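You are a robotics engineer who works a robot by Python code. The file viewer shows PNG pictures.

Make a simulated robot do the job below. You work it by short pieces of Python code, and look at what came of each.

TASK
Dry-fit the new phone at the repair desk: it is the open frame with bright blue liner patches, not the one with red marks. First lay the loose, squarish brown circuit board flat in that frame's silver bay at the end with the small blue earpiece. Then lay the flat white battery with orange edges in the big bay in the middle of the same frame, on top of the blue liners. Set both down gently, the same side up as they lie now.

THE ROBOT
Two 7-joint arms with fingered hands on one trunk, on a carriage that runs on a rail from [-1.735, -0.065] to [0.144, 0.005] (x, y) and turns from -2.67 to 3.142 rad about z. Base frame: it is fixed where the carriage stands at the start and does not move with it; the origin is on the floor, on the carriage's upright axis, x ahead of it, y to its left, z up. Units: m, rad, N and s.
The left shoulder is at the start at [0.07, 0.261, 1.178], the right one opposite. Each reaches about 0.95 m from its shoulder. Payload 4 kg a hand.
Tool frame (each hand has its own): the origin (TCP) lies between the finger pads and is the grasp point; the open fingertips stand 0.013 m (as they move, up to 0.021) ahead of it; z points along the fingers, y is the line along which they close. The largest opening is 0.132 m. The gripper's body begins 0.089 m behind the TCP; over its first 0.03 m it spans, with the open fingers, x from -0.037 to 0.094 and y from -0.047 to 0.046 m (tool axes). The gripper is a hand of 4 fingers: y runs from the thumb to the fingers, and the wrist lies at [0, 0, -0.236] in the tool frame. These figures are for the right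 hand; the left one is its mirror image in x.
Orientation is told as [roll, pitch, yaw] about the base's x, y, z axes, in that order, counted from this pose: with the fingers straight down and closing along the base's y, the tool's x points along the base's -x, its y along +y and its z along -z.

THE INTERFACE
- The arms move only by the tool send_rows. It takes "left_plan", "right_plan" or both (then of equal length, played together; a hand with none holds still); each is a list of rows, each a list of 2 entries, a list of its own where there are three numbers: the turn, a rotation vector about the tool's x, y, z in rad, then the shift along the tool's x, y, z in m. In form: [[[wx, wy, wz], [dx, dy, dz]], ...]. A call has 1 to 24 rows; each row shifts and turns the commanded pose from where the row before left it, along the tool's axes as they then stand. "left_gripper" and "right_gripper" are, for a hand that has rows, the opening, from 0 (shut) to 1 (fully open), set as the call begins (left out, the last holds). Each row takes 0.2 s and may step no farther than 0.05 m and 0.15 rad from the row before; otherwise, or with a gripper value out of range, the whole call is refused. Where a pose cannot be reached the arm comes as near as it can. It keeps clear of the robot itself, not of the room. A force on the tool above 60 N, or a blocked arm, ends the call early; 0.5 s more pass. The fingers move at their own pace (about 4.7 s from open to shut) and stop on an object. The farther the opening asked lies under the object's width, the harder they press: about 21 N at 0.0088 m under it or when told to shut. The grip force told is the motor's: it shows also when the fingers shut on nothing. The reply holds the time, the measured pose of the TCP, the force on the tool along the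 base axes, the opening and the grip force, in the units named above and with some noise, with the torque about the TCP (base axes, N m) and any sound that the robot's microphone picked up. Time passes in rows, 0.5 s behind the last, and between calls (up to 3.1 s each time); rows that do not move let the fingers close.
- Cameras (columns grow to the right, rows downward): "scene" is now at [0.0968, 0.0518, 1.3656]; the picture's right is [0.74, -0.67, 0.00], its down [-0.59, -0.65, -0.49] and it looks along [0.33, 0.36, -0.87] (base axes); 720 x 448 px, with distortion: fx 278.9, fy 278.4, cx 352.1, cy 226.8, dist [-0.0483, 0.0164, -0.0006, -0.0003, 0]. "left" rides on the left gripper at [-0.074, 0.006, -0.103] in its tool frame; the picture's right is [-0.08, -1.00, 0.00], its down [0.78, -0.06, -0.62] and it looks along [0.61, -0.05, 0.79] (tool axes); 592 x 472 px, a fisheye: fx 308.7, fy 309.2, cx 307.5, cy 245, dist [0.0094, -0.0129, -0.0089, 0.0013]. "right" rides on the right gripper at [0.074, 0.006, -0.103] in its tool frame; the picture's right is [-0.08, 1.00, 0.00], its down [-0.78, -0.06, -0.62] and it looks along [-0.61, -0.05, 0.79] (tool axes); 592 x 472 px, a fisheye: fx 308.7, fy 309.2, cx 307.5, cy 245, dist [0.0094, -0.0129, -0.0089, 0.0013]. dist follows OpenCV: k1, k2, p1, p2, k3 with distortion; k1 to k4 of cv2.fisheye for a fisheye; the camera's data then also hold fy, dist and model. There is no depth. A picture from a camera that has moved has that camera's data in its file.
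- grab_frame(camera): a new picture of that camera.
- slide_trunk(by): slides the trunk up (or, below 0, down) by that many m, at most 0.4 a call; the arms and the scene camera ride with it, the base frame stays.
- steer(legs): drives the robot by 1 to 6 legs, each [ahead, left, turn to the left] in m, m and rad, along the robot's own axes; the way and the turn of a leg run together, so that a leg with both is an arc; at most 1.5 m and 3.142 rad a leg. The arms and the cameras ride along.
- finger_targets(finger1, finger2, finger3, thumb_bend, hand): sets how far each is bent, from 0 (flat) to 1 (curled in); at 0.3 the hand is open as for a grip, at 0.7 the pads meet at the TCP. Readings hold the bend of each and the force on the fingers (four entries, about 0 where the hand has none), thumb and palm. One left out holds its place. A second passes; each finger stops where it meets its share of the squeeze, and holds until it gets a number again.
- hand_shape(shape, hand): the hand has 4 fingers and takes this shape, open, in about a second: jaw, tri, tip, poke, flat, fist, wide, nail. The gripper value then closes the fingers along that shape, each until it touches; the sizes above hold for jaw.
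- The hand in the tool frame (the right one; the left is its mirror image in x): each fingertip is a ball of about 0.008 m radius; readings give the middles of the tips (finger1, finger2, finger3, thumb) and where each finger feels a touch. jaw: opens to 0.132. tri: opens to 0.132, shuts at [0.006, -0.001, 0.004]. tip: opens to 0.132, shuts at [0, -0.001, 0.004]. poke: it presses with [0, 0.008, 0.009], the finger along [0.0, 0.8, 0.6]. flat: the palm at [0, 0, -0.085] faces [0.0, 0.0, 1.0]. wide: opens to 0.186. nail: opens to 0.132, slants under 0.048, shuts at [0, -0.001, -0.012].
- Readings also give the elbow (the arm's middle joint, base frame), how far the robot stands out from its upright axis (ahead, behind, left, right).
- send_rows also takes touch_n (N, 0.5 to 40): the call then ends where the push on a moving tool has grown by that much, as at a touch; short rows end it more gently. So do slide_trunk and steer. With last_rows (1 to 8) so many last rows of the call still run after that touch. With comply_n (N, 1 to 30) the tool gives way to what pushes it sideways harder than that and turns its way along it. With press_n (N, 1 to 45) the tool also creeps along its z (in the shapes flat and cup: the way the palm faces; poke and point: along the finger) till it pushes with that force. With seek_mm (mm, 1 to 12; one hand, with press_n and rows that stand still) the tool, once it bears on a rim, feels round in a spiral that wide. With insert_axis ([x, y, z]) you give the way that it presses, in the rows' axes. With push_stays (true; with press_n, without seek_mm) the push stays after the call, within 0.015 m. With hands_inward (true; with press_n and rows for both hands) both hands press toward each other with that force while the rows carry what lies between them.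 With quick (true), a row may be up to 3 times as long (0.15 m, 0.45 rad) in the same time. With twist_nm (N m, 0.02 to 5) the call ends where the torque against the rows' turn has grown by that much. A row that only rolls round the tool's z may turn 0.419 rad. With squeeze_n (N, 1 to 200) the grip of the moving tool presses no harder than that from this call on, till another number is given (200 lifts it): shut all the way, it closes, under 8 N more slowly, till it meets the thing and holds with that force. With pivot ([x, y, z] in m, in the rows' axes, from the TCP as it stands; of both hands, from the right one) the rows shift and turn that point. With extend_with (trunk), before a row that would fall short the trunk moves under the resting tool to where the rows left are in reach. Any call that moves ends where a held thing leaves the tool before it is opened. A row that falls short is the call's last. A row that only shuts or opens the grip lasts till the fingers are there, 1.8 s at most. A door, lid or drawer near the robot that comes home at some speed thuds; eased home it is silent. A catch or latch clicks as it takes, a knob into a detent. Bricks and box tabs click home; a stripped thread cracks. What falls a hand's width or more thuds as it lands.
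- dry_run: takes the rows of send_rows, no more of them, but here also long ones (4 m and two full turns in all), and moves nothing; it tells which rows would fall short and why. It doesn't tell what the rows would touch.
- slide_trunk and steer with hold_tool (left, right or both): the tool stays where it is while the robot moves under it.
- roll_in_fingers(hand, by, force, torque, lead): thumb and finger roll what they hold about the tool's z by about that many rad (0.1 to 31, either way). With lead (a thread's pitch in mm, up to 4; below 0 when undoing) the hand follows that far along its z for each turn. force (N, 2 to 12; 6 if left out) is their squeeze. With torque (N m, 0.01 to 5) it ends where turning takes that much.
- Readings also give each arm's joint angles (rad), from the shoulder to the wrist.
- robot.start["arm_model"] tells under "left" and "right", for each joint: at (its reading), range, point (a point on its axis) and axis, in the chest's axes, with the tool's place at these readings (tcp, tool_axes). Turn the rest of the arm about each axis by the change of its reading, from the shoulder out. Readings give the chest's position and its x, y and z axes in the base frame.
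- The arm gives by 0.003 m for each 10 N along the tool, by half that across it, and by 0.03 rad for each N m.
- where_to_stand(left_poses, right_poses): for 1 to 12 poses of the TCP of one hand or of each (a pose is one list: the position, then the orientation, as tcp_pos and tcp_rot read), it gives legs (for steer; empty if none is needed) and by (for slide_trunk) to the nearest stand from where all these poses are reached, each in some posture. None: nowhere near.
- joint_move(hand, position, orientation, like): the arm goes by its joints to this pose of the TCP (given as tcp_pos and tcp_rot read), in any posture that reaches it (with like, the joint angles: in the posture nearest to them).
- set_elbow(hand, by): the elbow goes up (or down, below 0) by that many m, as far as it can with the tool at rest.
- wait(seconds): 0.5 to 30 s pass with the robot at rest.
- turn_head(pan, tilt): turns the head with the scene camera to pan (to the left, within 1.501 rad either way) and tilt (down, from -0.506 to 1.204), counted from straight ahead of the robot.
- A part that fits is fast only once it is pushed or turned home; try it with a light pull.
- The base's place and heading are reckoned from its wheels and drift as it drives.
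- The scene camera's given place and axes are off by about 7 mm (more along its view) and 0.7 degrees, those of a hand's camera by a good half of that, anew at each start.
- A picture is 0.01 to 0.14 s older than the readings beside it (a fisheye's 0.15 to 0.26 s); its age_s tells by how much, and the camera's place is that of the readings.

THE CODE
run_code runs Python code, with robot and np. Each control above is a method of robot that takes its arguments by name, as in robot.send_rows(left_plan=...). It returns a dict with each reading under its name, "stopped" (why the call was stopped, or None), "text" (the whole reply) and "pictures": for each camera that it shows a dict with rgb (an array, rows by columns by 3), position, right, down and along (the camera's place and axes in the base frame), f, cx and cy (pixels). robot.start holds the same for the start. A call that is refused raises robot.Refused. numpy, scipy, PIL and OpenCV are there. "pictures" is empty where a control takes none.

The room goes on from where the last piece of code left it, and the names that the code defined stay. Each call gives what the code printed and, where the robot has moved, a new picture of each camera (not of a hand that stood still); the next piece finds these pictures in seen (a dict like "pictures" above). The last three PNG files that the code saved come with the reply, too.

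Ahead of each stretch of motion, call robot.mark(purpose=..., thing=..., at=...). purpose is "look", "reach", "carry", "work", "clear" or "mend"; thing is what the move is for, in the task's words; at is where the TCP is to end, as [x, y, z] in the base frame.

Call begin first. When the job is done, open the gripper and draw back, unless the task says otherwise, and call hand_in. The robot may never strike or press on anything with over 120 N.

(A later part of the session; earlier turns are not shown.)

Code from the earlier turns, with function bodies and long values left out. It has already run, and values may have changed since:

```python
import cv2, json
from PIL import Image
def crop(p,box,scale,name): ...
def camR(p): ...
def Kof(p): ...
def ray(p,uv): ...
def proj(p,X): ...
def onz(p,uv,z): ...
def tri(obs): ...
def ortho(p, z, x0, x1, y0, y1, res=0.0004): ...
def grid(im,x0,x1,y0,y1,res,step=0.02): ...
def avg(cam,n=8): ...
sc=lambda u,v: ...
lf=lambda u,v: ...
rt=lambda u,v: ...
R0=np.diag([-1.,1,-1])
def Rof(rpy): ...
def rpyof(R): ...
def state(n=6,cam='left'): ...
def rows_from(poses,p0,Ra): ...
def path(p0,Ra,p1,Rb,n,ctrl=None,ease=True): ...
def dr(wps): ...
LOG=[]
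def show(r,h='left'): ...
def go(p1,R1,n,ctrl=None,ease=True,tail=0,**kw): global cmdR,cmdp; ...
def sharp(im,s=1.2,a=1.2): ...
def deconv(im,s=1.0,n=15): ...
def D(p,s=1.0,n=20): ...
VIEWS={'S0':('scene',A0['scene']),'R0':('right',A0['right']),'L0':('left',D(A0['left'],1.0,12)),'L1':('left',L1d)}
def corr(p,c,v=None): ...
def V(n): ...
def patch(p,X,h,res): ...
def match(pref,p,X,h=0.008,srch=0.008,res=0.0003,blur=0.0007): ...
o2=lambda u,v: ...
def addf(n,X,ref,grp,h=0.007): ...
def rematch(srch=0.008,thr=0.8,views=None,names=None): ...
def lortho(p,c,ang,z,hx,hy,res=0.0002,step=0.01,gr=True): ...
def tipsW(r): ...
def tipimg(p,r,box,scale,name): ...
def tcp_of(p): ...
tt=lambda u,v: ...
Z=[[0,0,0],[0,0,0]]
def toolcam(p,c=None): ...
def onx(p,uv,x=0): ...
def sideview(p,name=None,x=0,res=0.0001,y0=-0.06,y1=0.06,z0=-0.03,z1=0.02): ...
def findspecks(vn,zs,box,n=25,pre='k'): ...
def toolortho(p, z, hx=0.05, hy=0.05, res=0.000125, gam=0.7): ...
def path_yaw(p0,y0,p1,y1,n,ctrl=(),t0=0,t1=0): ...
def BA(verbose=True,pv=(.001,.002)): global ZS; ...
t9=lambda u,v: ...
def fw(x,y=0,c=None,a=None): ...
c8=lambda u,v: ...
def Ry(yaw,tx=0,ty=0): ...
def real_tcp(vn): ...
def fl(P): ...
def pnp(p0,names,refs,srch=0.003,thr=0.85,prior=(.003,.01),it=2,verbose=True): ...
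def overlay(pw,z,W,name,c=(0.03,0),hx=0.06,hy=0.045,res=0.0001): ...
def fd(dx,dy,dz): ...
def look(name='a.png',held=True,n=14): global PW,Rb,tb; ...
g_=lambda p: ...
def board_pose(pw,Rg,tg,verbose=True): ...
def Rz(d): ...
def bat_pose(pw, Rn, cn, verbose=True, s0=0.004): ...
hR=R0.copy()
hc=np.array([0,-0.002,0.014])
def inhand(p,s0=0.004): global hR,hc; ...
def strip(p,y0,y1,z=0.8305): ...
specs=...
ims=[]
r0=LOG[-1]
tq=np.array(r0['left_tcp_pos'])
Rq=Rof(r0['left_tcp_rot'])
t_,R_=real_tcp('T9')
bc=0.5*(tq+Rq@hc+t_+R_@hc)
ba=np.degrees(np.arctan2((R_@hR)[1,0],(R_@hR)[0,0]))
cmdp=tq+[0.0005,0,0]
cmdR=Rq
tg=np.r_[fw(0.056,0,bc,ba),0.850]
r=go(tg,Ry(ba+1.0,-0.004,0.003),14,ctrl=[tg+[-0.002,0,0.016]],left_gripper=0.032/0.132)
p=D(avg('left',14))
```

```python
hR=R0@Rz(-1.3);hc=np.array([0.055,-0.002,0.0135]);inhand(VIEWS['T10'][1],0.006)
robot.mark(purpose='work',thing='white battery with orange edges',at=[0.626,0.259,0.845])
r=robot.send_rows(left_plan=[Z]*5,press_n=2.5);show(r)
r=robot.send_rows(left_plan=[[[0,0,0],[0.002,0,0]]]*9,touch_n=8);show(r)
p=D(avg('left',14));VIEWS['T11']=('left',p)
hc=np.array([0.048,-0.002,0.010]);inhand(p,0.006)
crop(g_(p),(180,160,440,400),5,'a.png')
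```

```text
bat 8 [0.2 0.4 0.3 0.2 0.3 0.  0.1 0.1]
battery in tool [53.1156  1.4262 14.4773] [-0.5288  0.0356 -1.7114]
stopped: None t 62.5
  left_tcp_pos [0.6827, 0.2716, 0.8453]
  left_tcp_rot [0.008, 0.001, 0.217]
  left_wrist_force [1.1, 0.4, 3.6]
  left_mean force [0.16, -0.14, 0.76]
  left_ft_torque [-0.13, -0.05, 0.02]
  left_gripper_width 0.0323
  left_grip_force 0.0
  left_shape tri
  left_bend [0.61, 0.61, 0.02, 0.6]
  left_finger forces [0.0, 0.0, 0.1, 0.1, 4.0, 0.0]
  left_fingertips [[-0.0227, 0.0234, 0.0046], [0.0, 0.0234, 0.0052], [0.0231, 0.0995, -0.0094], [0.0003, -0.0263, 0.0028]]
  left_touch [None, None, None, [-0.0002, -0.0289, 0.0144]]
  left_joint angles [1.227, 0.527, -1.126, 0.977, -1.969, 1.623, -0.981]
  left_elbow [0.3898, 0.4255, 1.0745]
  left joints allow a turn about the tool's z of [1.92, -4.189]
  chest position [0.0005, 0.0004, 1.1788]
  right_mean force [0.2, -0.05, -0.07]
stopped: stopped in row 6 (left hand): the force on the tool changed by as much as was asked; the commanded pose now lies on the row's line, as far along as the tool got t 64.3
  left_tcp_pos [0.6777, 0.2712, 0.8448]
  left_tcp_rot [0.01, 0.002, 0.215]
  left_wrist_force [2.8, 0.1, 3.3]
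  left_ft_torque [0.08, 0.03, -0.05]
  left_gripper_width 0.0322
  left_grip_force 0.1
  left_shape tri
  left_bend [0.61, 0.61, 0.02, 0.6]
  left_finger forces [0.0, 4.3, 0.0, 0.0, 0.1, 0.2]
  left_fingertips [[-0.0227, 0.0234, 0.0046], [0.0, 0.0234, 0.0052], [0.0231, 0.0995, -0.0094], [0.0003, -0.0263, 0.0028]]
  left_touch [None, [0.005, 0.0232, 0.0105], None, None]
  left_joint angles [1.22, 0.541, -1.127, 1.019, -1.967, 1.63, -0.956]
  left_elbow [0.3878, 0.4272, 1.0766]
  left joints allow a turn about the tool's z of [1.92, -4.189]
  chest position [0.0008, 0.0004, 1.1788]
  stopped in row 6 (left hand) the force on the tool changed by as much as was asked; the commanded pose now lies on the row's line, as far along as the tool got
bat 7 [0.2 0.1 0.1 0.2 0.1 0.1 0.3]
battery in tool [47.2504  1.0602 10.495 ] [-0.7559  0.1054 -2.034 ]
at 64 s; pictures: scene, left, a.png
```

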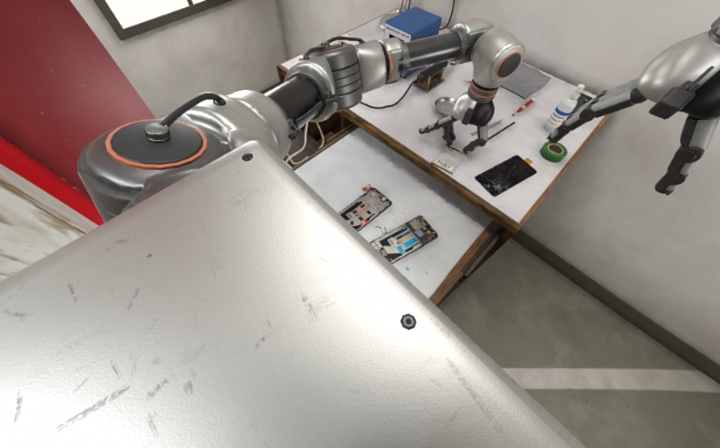

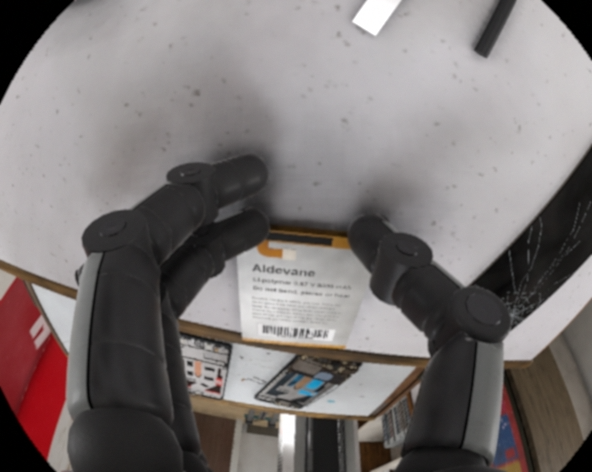

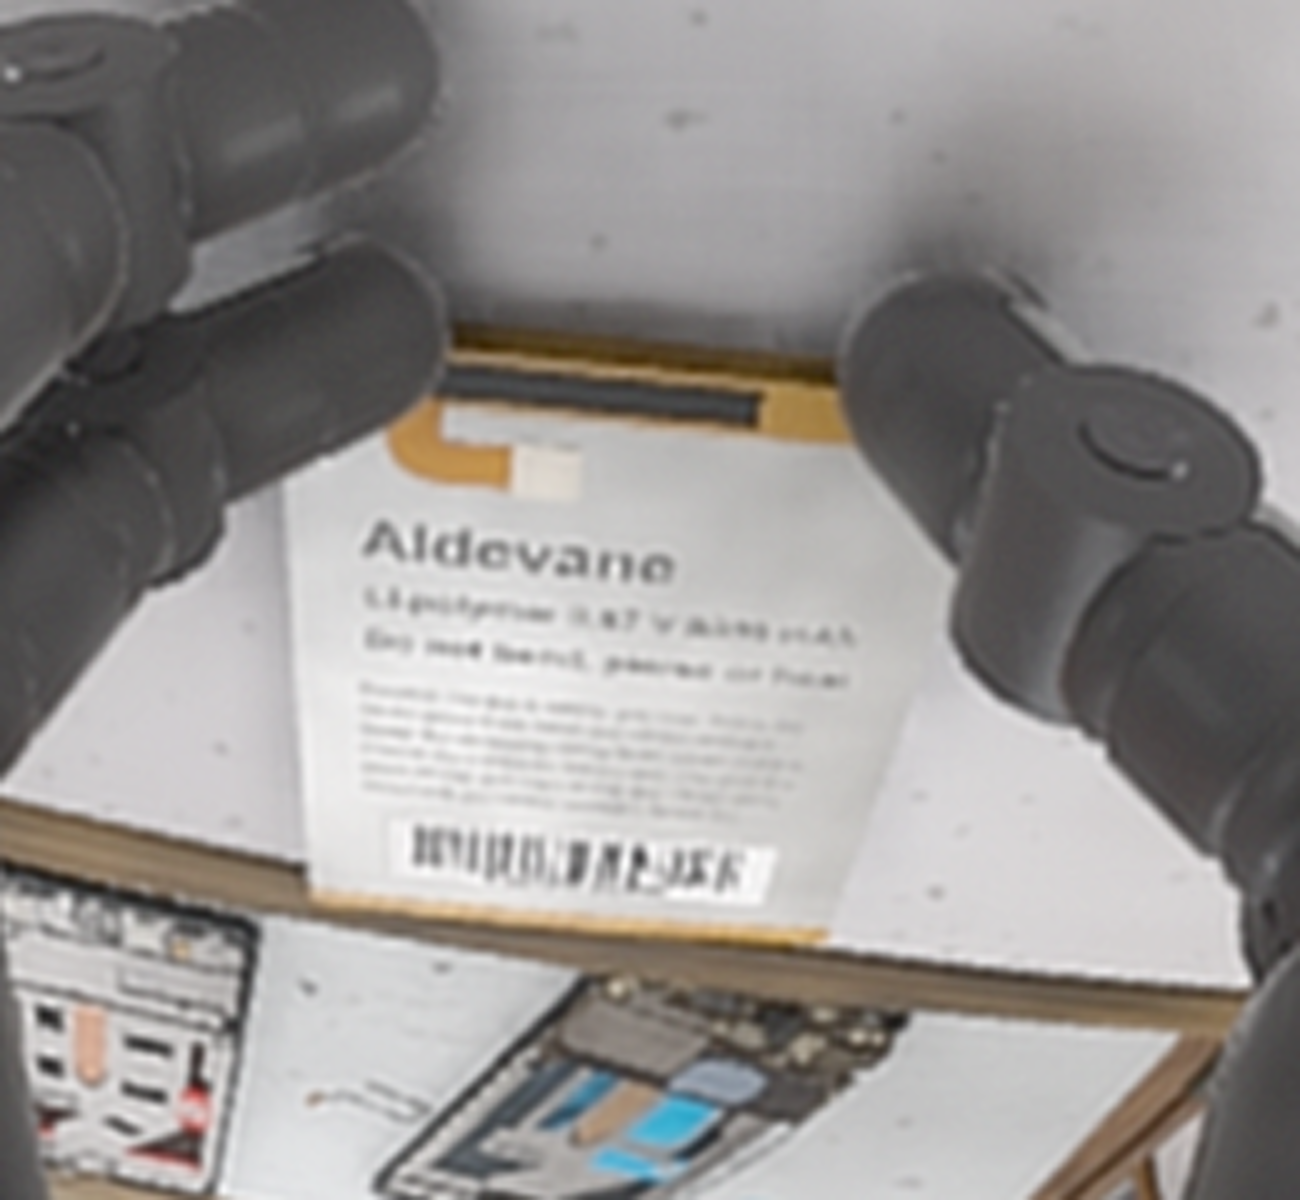

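```python
r0=LOG[-1]
tq=np.array(r0['left_tcp_pos']);Rq=Rof(r0['left_tcp_rot'])
t_,R_=real_tcp('T11');print(tq+Rq@hc,t_+R_@hc)
bc=0.5*(tq+Rq@hc+t_+R_@hc);ba=np.degrees(np.arctan2((R_@hR)[1,0],(R_@hR)[0,0]));print(bc,ba)
cmdp=tq.copy();cmdR=Ry(11.94,-0.004,0.003)
ROLL=-np.radians(11.3)
Rg_=Ry(ba,ROLL,0.002)
th=np.array([0,-0.027,-0.0128])
def tcp_for_thumb(R,W): return np.array(W)-R@th
tg=tcp_for_thumb(Rg_,np.r_[fw(0,-(0.032+0.009+0.003),bc,ba),0.8305+0.010+0.014]);print(tg)
robot.mark(purpose='mend',thing='white battery with orange edges',at=(tg-[0,0,0.014]).tolist())
r=go(cmdp+[0.001,0,0.018],cmdR,3)
r=robot.hand_shape(shape='nail',hand='left')
r=go(tg,Rg_,14,ctrl=[tg+[0,0,0.025]],left_gripper=0.034/0.132,squeeze_n=9)
r=robot.finger_targets(finger1=0.41,finger2=0.41,finger3=0.41,hand='left');show(r)
p=D(avg('left',14));VIEWS['T12']=('left',p)
crop(g_(p),(100,100,500,340),3.5,'a.png')
```

```text
[0.6313 0.2623 0.8344] [0.63   0.2609 0.8339]
[0.6306 0.2616 0.8342] 10.418406515970606
[0.6333 0.2468 0.8472]
stopped: None t 65.3
  left_tcp_pos [0.6787, 0.2701, 0.8606]
  left_tcp_rot [0.009, 0.004, 0.217]
  left_wrist_force [-0.8, -0.3, 0.1]
  left_ft_torque [0.01, 0.0, 0.01]
  left_gripper_width 0.032
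  left_grip_force 0.0
  left_shape tri
  left_bend [0.61, 0.6, 0.02, 0.6]
  left_finger forces [0.0, 0.0, 0.0, 0.0, 0.1, 0.0]
  left_fingertips [[-0.0227, 0.0234, 0.0046], [-0.0002, 0.0253, 0.0055], [0.0231, 0.0995, -0.0094], [0.0004, -0.0257, 0.0036]]
  left_joint angles [1.243, 0.546, -1.124, 1.03, -1.957, 1.658, -0.951]
  left_elbow [0.388, 0.4337, 1.0859]
  left joints allow a turn about the tool's z of [2.094, -4.014]
  chest position [0.001, 0.0006, 1.1787]
stopped: None t 69.5
  left_tcp_pos [0.6336, 0.2464, 0.8443]
  left_tcp_rot [0.205, 0.005, 0.187]
  left_wrist_force [-0.5, 0.0, 0.8]
  left_ft_torque [-0.01, 0.01, -0.03]
  left_gripper_width 0.0334
  left_grip_force 0.1
  left_shape nail
  left_bend [0.04, 0.65, 0.05, 0.5]
  left_finger forces [0.1, 0.1, 0.1, 0.0, 0.1, 0.1]
  left_fingertips [[-0.0234, 0.0985, -0.0089], [0.0002, 0.0244, -0.0104], [0.023, 0.0985, -0.008], [0.0002, -0.0264, -0.0127]]
  left_joint angles [1.243, 0.518, -1.232, 1.196, -2.039, 1.77, -0.784]
  left_elbow [0.3951, 0.4208, 1.0774]
  left joints allow a turn about the tool's z of [2.269, -3.84]
  chest position [0.0008, 0.0005, 1.1788]
stopped: None t 70.8
  left_tcp_pos [0.6337, 0.2464, 0.8445]
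  left_tcp_rot [0.205, 0.003, 0.187]
  left_wrist_force [0.4, -0.3, 0.2]
  left_mean force [0.26, 0.07, 0.09]
  left_ft_torque [-0.05, -0.04, 0.01]
  left_gripper_width 0.1035
  left_grip_force 0.0
  left_shape fingers
  left_bend [0.14, 0.59, 0.15, 0.5]
  left_finger forces [0.0, 0.0, 0.0, 0.0, 0.0, 0.0]
  left_fingertips [[-0.0229, 0.0891, -0.0014], [0.0005, 0.0303, -0.0051], [0.0233, 0.0886, -0.0021], [0.0002, -0.0264, -0.0127]]
  left_joint angles [1.243, 0.518, -1.232, 1.196, -2.039, 1.77, -0.784]
  left_elbow [0.3951, 0.4208, 1.0774]
  chest position [0.0008, 0.0005, 1.1788]
  right_mean force [0.16, 0.19, -0.05]
at 71 s; pictures: scene, left, a.png
```

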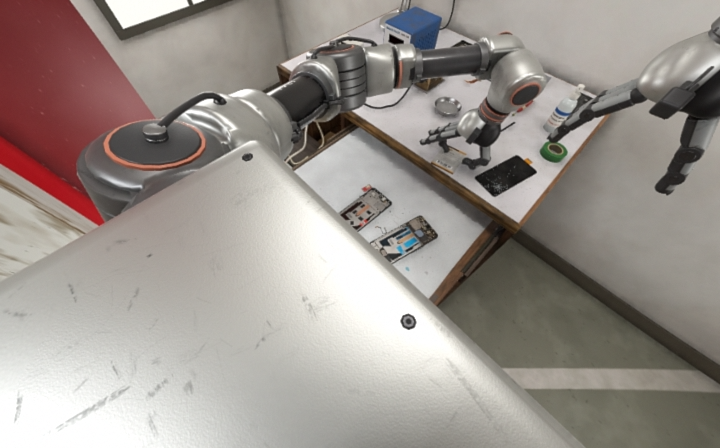

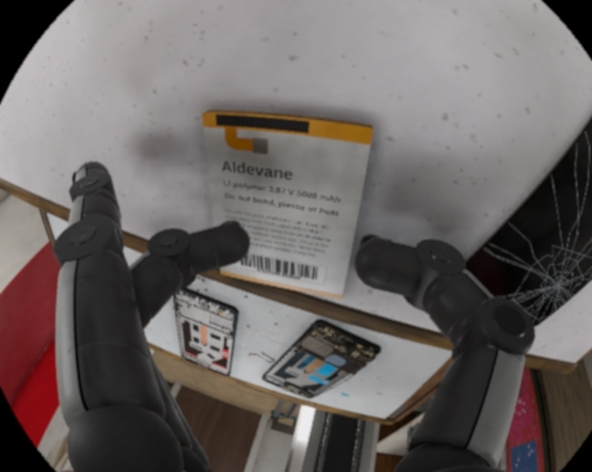

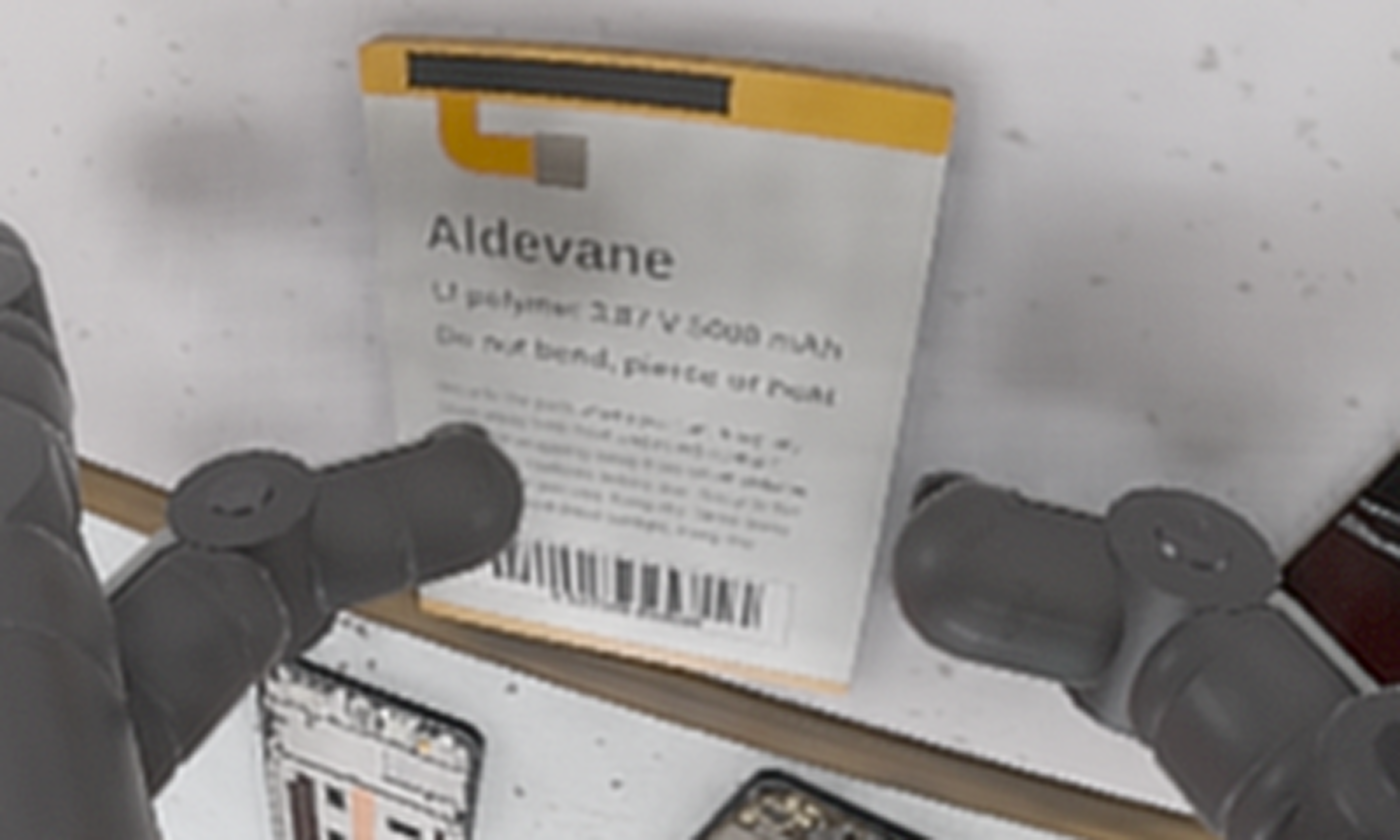

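```python
r=robot.wait(seconds=0.5);show(r)
p=D(avg('left',14));VIEWS['T13']=('left',p)
crop(g_(p),(80,100,500,340),3.5,'a.png')
hR=Rg_.T@Rz(ba);hc=Rg_.T@(bc-np.array(r['left_tcp_pos']));inhand(p,0.006)
def tips_bat(r): 
    return ((np.array(r['left_fingertips'])-hc)@hR*1e3).round(1)
print(tips_bat(r))
```

```text
stopped: None t 71.3
  left_tcp_pos [0.6337, 0.2464, 0.8445]
  left_tcp_rot [0.205, 0.003, 0.187]
  left_wrist_force [0.3, -0.5, -0.1]
  left_mean force [0.13, 0.25, 0.03]
  left_ft_torque [-0.03, 0.01, -0.02]
  left_gripper_width 0.1035
  left_grip_force 0.0
  left_shape fingers
  left_bend [0.14, 0.57, 0.19, 0.5]
  left_finger forces [0.0, 0.1, 0.1, 0.0, 0.1, 0.0]
  left_fingertips [[-0.0229, 0.0891, -0.0014], [-0.0004, 0.0333, -0.0038], [0.0231, 0.0855, 0.0009], [0.0002, -0.0264, -0.0127]]
  left_joint angles [1.243, 0.518, -1.232, 1.196, -2.039, 1.77, -0.784]
  left_elbow [0.3951, 0.4208, 1.0774]
  chest position [0.0008, 0.0005, 1.1788]
  right_mean force [0.19, -0.38, 0.15]
bat 9 [0.  0.1 0.4 0.2 0.5 0.2 0.1 0.1 0.1]
battery in tool [-1.6105 13.0021 12.7629] [-11.9278   0.0135   0.6342]
[[ 22.1  71.3  29.5]
 [ -1.   16.4  20.4]
 [-23.9  68.7  26.6]
 [ -2.3 -43.8  16.8]]
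at 71 s; pictures: scene, a.png
```

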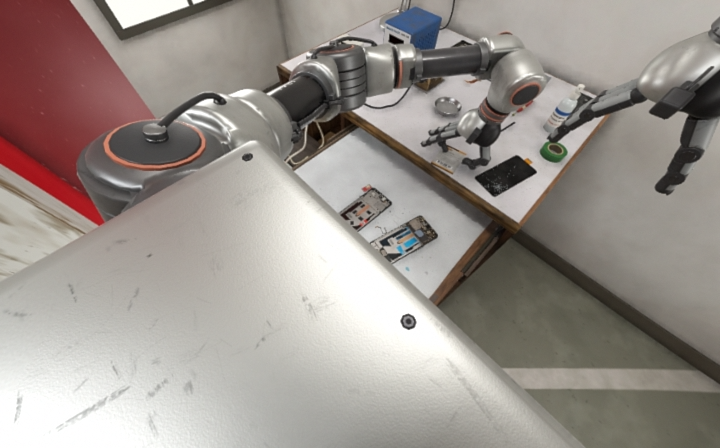

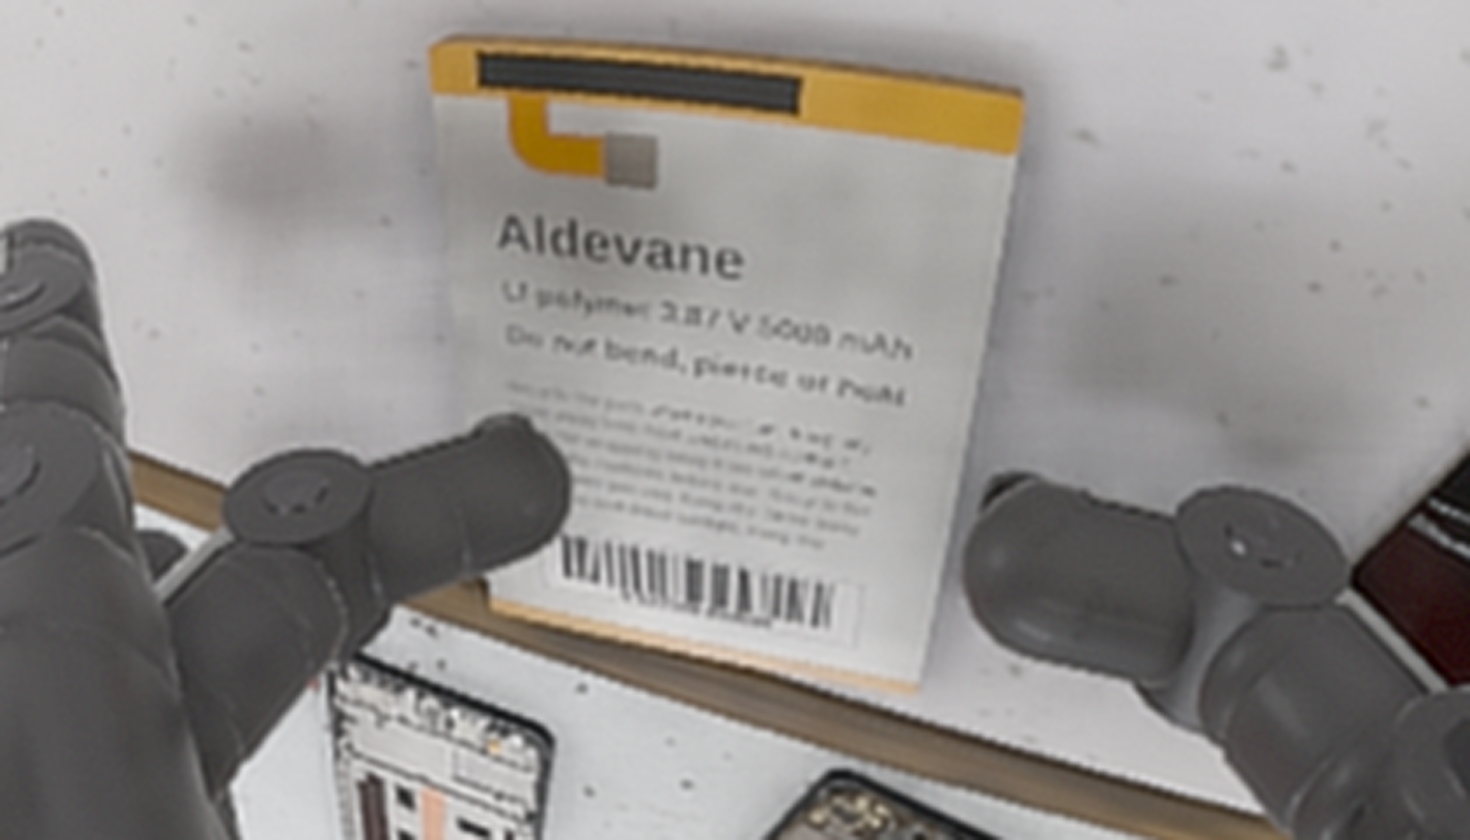

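```python
r=robot.wait(seconds=2.5);show(r);print(tips_bat(r))
p=D(avg('left',8))
crop(g_(p),(80,100,500,340),3.5,'a.png')
```

```text
stopped: None t 73.8
  left_tcp_pos [0.6337, 0.2464, 0.8445]
  left_tcp_rot [0.205, 0.003, 0.187]
  left_wrist_force [0.2, -0.6, 0.6]
  left_mean force [-0.05, -0.01, -0.02]
  left_ft_torque [-0.02, -0.01, 0.0]
  left_gripper_width 0.1033
  left_grip_force 0.0
  left_shape fingers
  left_bend [0.14, 0.48, 0.33, 0.43]
  left_finger forces [0.1, 0.0, 0.1, 0.0, 0.1, 0.0]
  left_fingertips [[-0.0229, 0.0891, -0.0014], [-0.0003, 0.045, 0.0026], [0.0229, 0.0692, 0.0066], [0.0002, -0.0262, -0.0128]]
  left_joint angles [1.243, 0.518, -1.232, 1.196, -2.039, 1.77, -0.784]
  left_elbow [0.3951, 0.4208, 1.0774]
  chest position [0.0008, 0.0005, 1.1788]
  right_mean force [0.08, -0.04, -0.07]
[[ 22.1  71.3  29.5]
 [ -1.   29.2  16.6]
 [-23.9  54.   17.7]
 [ -2.3 -43.6  16.9]]
at 74 s; pictures: scene, a.png
```

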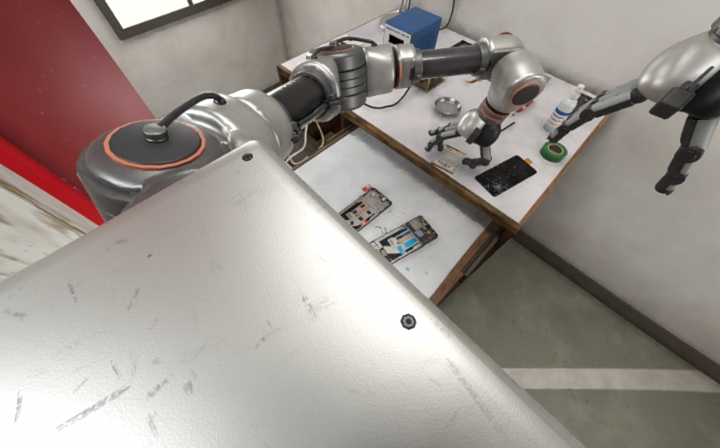

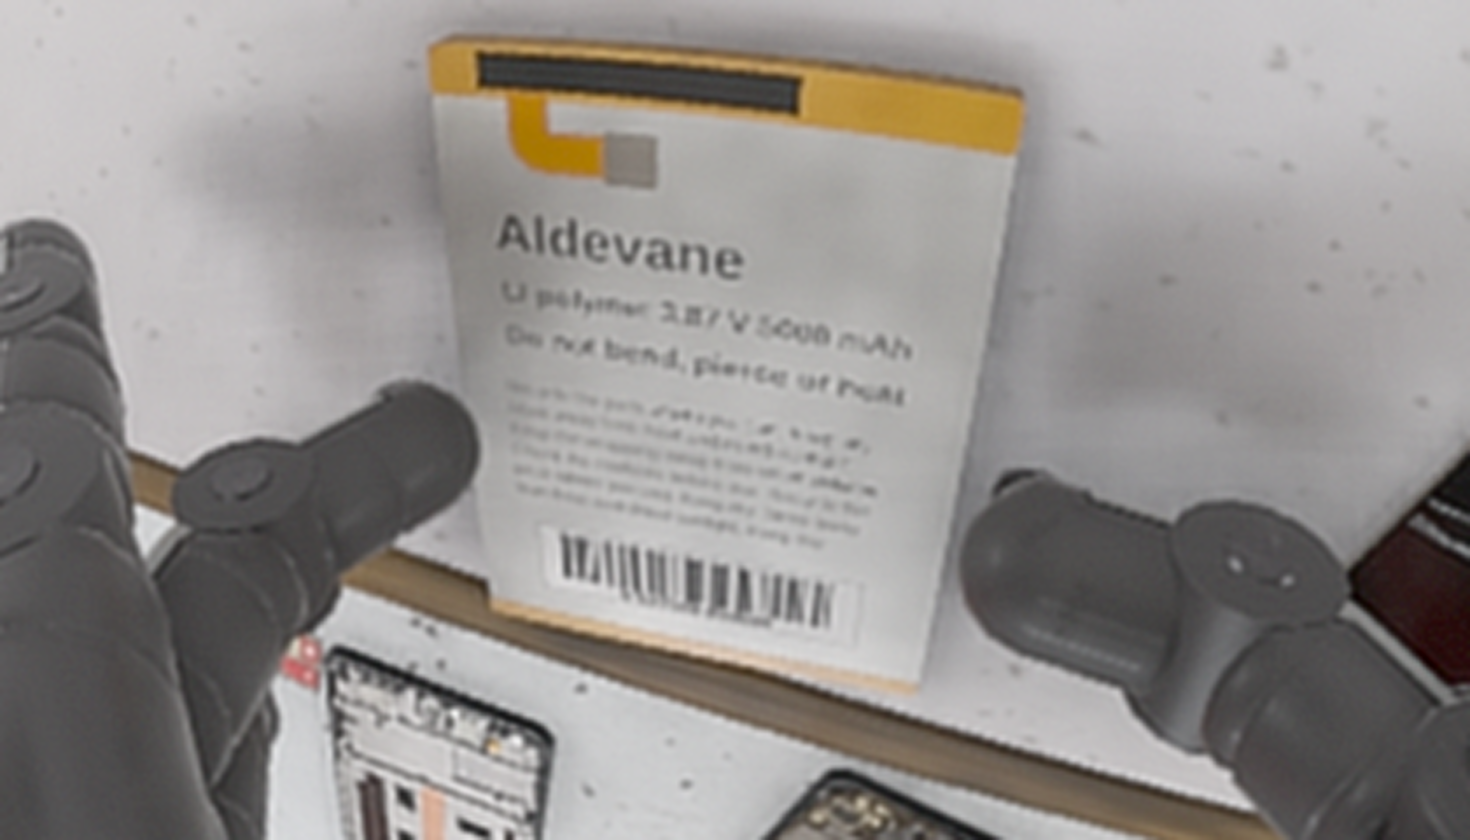

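```python
r=robot.finger_targets(finger1=0.41,finger2=0.41,finger3=0.41,hand='left');show(r);print(tips_bat(r));print(r['text'][:200])
p=D(avg('left',8))
crop(g_(p),(80,100,500,340),3.5,'a.png')
sideview(p,'b.png',y0=-0.06,y1=0.08)
```

```text
stopped: None t 75.1
  left_tcp_pos [0.6337, 0.2464, 0.8445]
  left_tcp_rot [0.205, 0.003, 0.187]
  left_wrist_force [0.6, 0.6, 0.3]
  left_mean force [0.18, -0.22, -0.24]
  left_ft_torque [0.02, 0.02, -0.02]
  left_gripper_width 0.1016
  left_grip_force 0.1
  left_shape fingers
  left_bend [0.16, 0.42, 0.38, 0.42]
  left_finger forces [0.1, 0.0, 0.0, 0.0, 0.0, 0.0]
  left_fingertips [[-0.023, 0.0867, -0.0002], [-0.0005, 0.0536, 0.0047], [0.0231, 0.0603, 0.0063], [-0.0001, -0.0269, -0.0113]]
  left_joint angles [1.243, 0.518, -1.232, 1.196, -2.039, 1.77, -0.784]
  left_elbow [0.3951, 0.4208, 1.0774]
  chest position [0.0008, 0.0005, 1.1788]
  right_mean force [-0.02, -0.04, -0.07]
[[ 22.2  69.2  27.9]
 [ -0.7  38.1  16.3]
 [-24.2  45.2  16.1]
 [ -2.  -44.   15.3]]
t: 75.1
left_tcp_pos: [0.6337, 0.2464, 0.8445]
left_tcp_rot: [0.205, 0.003, 0.187]
left_wrist_force: [0.6, 0.6, 0.3]
left_mean force: [0.18, -0.22, -0.24]
left_ft_torque: [0.02, 0.02, -0.02]
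left_grip
at 75 s; pictures: scene, a.png, b.png
```

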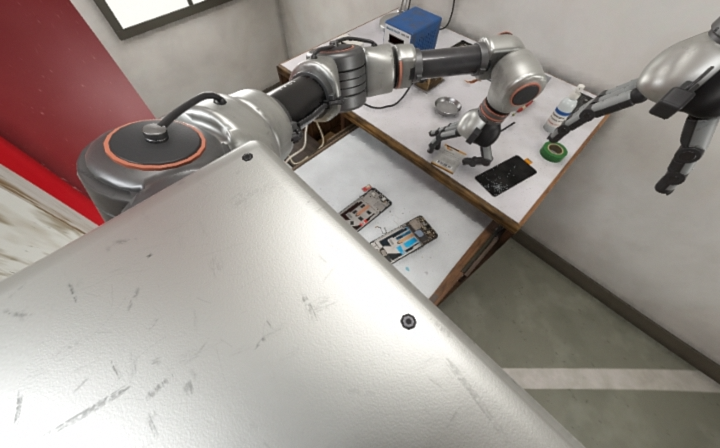

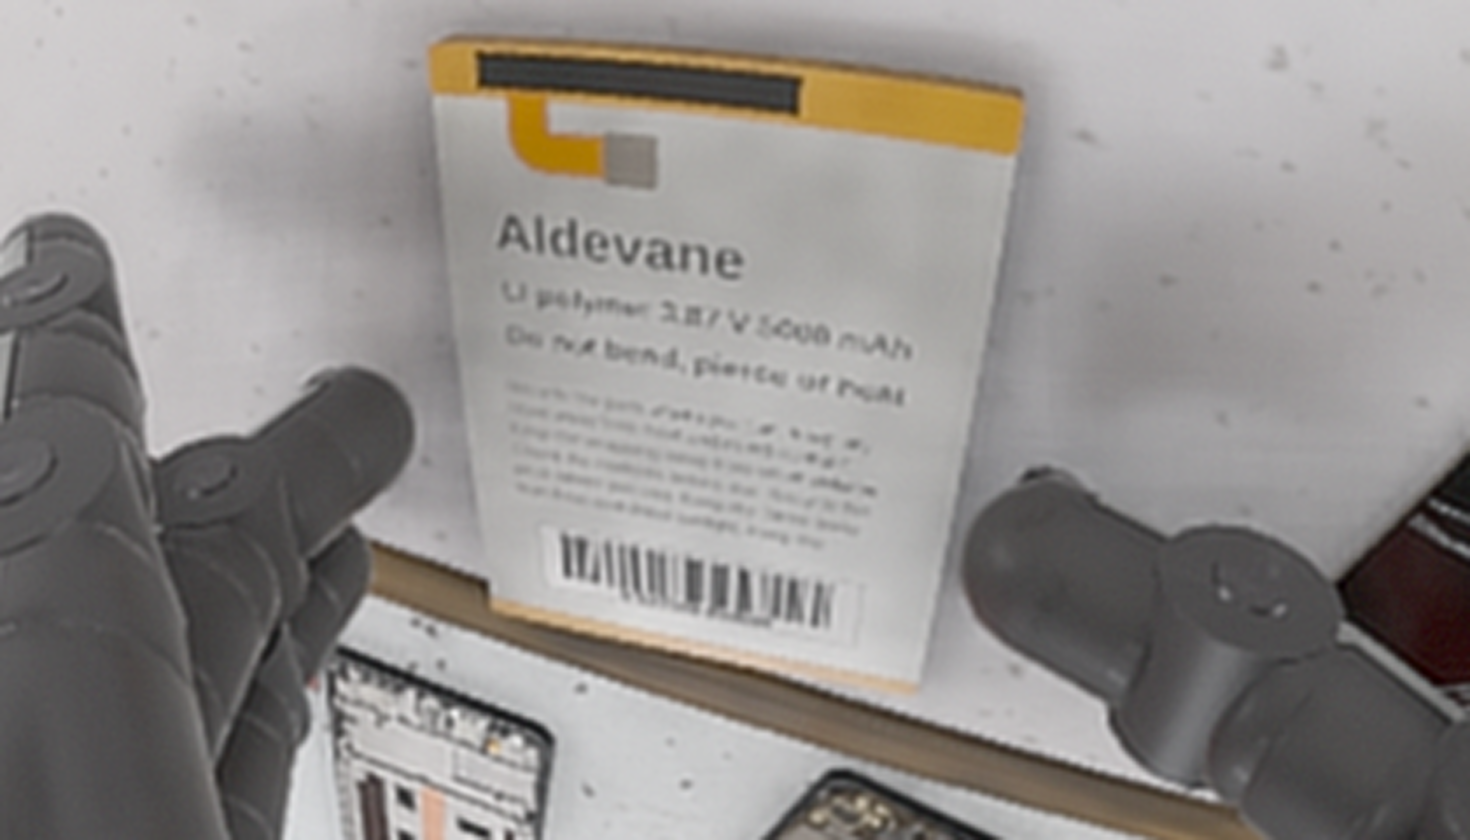

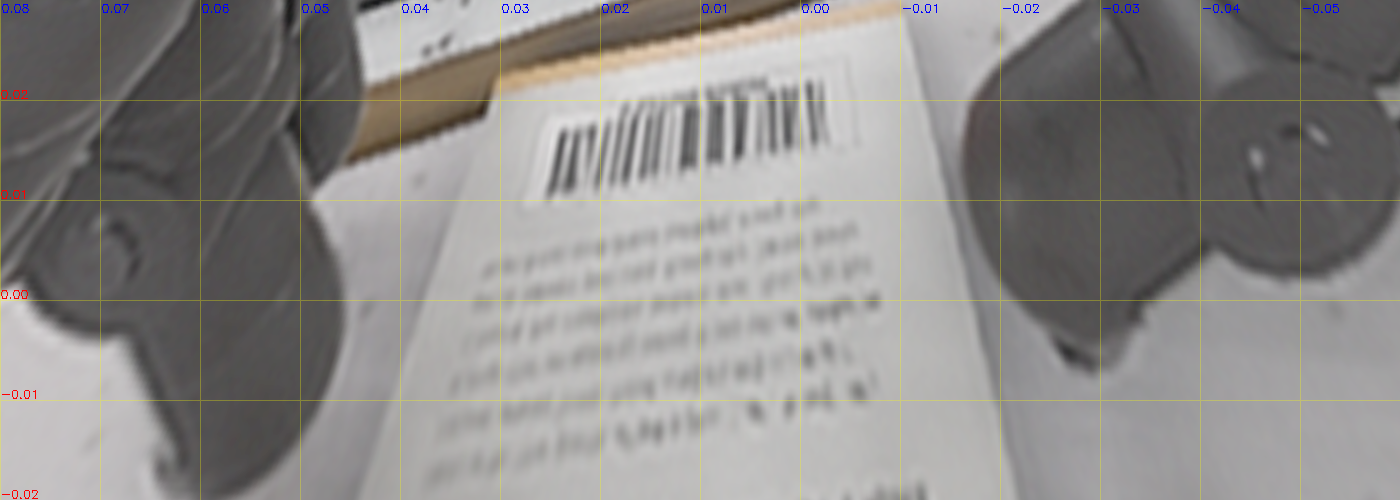

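```python
r=robot.wait(seconds=2.0);show(r);print(tips_bat(r))
p=D(avg('left',8))
crop(g_(p),(80,100,500,340),3.5,'a.png')
sideview(p,'b.png',y0=-0.06,y1=0.08,z1=0.025)
```

```text
stopped: None t 77.1
  left_tcp_pos [0.6337, 0.2464, 0.8445]
  left_tcp_rot [0.205, 0.003, 0.187]
  left_wrist_force [0.1, 1.1, -0.5]
  left_mean force [0.08, -0.02, 0.03]
  left_ft_torque [0.01, 0.02, 0.01]
  left_gripper_width 0.1017
  left_grip_force 0.1
  left_shape fingers
  left_bend [0.16, 0.42, 0.41, 0.42]
  left_finger forces [0.0, 0.1, 0.0, 0.0, 0.0, 0.0]
  left_fingertips [[-0.023, 0.0867, -0.0002], [0.0003, 0.0563, 0.0045], [0.0227, 0.0561, 0.0067], [-0.0005, -0.0255, -0.012]]
  left_joint angles [1.243, 0.518, -1.232, 1.196, -2.039, 1.77, -0.784]
  left_elbow [0.3951, 0.4208, 1.0774]
  chest position [0.0008, 0.0005, 1.1788]
  right_mean force [0.08, -0.02, -0.16]
[[ 22.2  69.2  27.9]
 [ -1.4  40.7  17. ]
 [-23.8  41.2  14.9]
 [ -1.5 -42.8  16.3]]
at 77 s; pictures: scene, a.png, b.png
```

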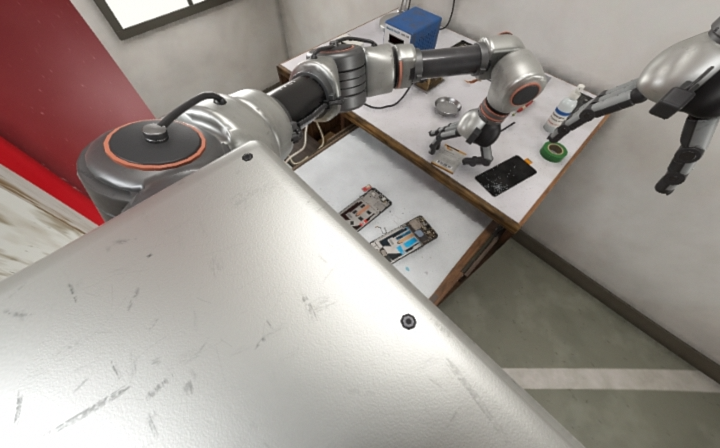

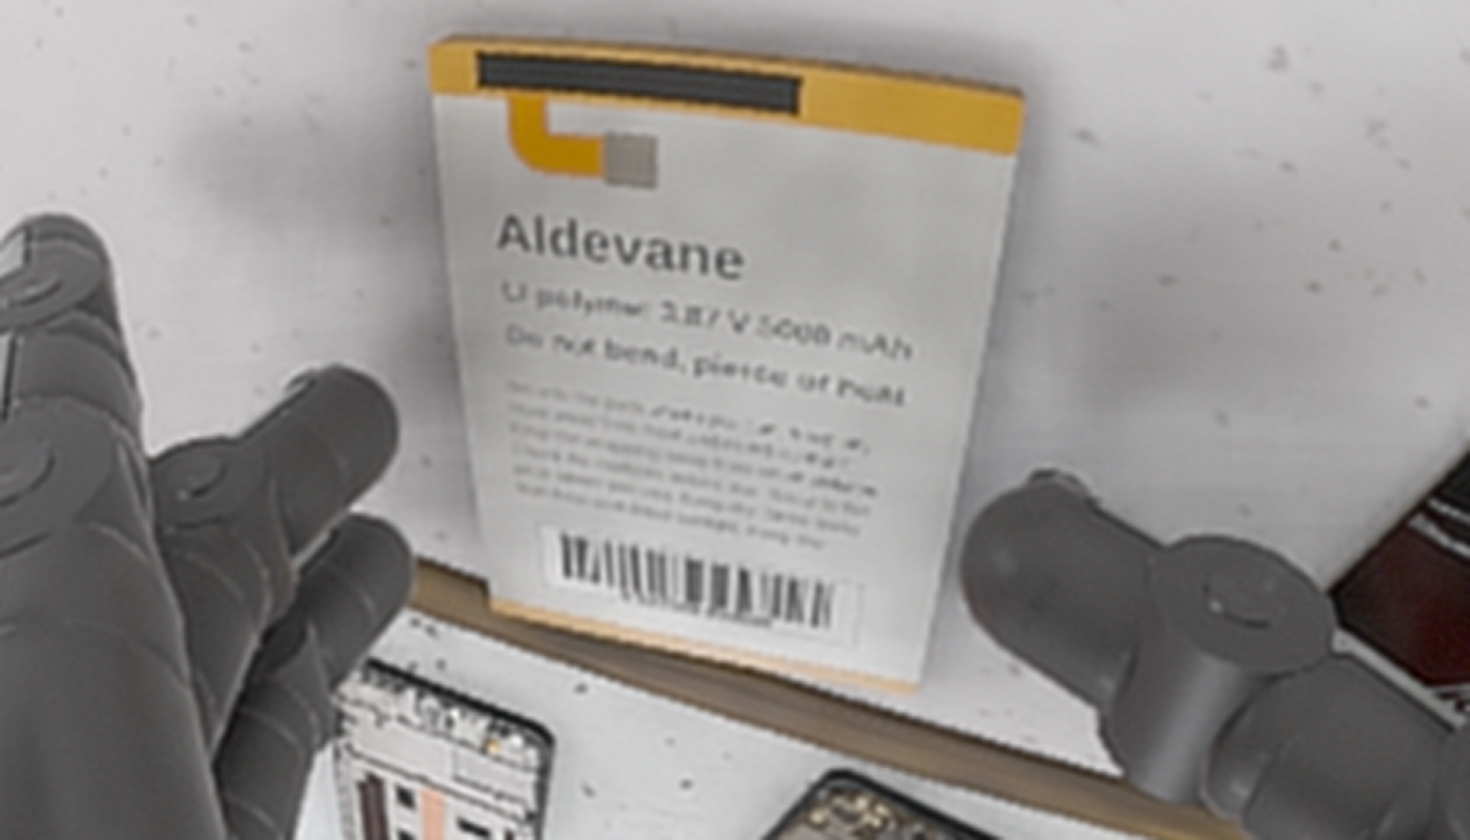

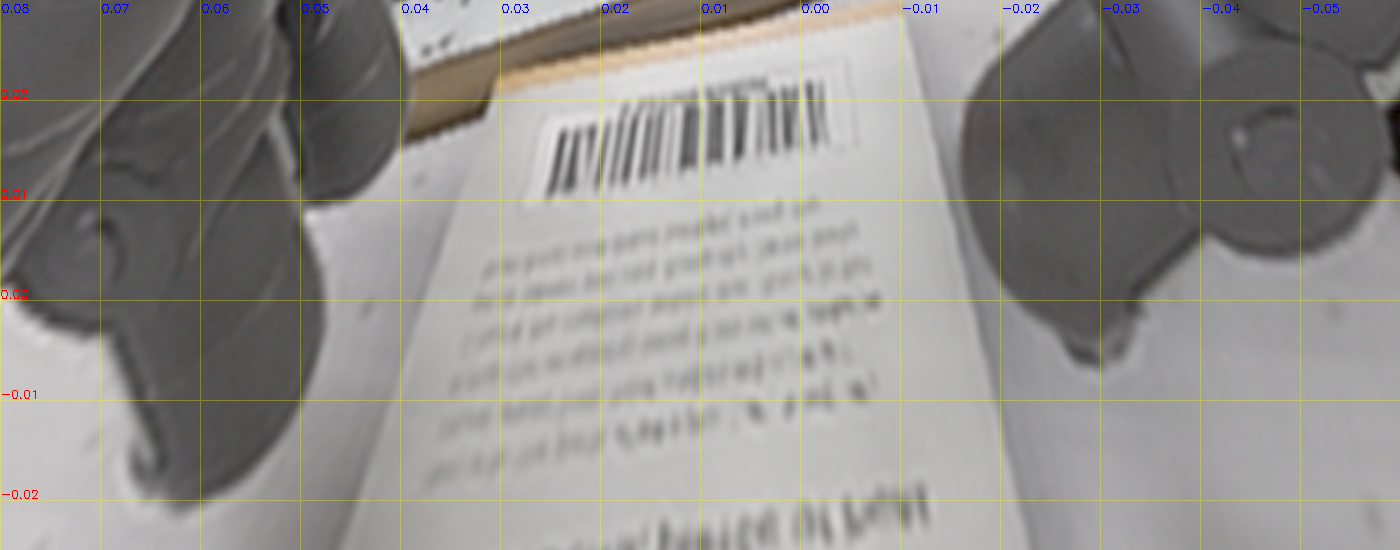

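```python
robot.mark(purpose='reach',thing='white battery with orange edges',at=[0.6346,0.2477,0.834])
d=Rz(ba)@np.array([0.0012,0.0003,-0.008])
r=go(cmdp+d,Ry(ba+0.3,ROLL+0.010,0.002),2)
ax=(cmdR.T@np.array([0,0,-1.])).tolist()
r=robot.send_rows(left_plan=[Z]*7,press_n=3,insert_axis=ax);show(r)
p=D(avg('left',12));hc=hc+cmdR.T@np.array([0,0,0.010]);inhand(p,0.006);print(tips_bat(r))
crop(g_(p),(80,100,500,340),3.5,'a.png')
```

```text
stopped: None t 77.8
  left_tcp_pos [0.6345, 0.2466, 0.8362]
  left_tcp_rot [0.191, 0.005, 0.191]
  left_wrist_force [0.1, -0.1, 0.3]
  left_ft_torque [-0.02, -0.01, 0.02]
  left_gripper_width 0.1018
  left_grip_force 0.1
  left_shape fingers
  left_bend [0.15, 0.42, 0.41, 0.42]
  left_finger forces [0.0, 0.0, 0.1, 0.0, 0.0, 0.0]
  left_fingertips [[-0.023, 0.0867, -0.0002], [0.0003, 0.0563, 0.0045], [0.0227, 0.0561, 0.0067], [-0.0005, -0.0255, -0.012]]
  left_joint angles [1.229, 0.518, -1.23, 1.183, -2.037, 1.749, -0.787]
  left_elbow [0.3921, 0.419, 1.0741]
  left joints allow a turn about the tool's z of [2.269, -3.84]
  chest position [0.0008, 0.0006, 1.1788]
stopped: None t 79.4
  left_tcp_pos [0.6332, 0.2464, 0.8331]
  left_tcp_rot [0.187, 0.005, 0.194]
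  left_wrist_force [0.4, -0.5, 3.7]
  left_mean force [0.08, -0.35, 1.31]
  left_ft_torque [-0.08, -0.01, 0.01]
  left_gripper_width 0.1012
  left_grip_force 1.0
  left_shape fingers
  left_bend [0.15, 0.41, 0.41, 0.42]
  left_finger forces [0.0, 0.1, 0.0, 0.0, 2.7, 0.1]
  left_fingertips [[-0.0235, 0.0882, 0.0001], [0.0003, 0.0563, 0.0045], [0.0227, 0.0561, 0.0067], [0.0005, -0.0264, -0.0129]]
  left_touch [None, None, None, [-0.0029, -0.024, -0.0024]]
  left_joint angles [1.223, 0.518, -1.23, 1.18, -2.039, 1.74, -0.785]
  left_elbow [0.3909, 0.4185, 1.0735]
  left joints allow a turn about the tool's z of [2.269, -4.014]
  chest position [0.0006, 0.0003, 1.1788]
  right_mean force [-0.1, 0.07, -0.03]
bat 10 [0.  0.2 0.3 0.2 0.2 0.2 0.  0.2 0.1 0.1]
battery in tool [-0.8188 15.5867  0.9439] [-10.9792  -0.137    0.101 ]
[[ 22.8  71.1  14.6]
 [ -1.1  40.6   4.3]
 [-23.5  40.9   2.1]
 [ -1.4 -43.9   5.6]]
at 79 s; pictures: scene, left, a.png
```

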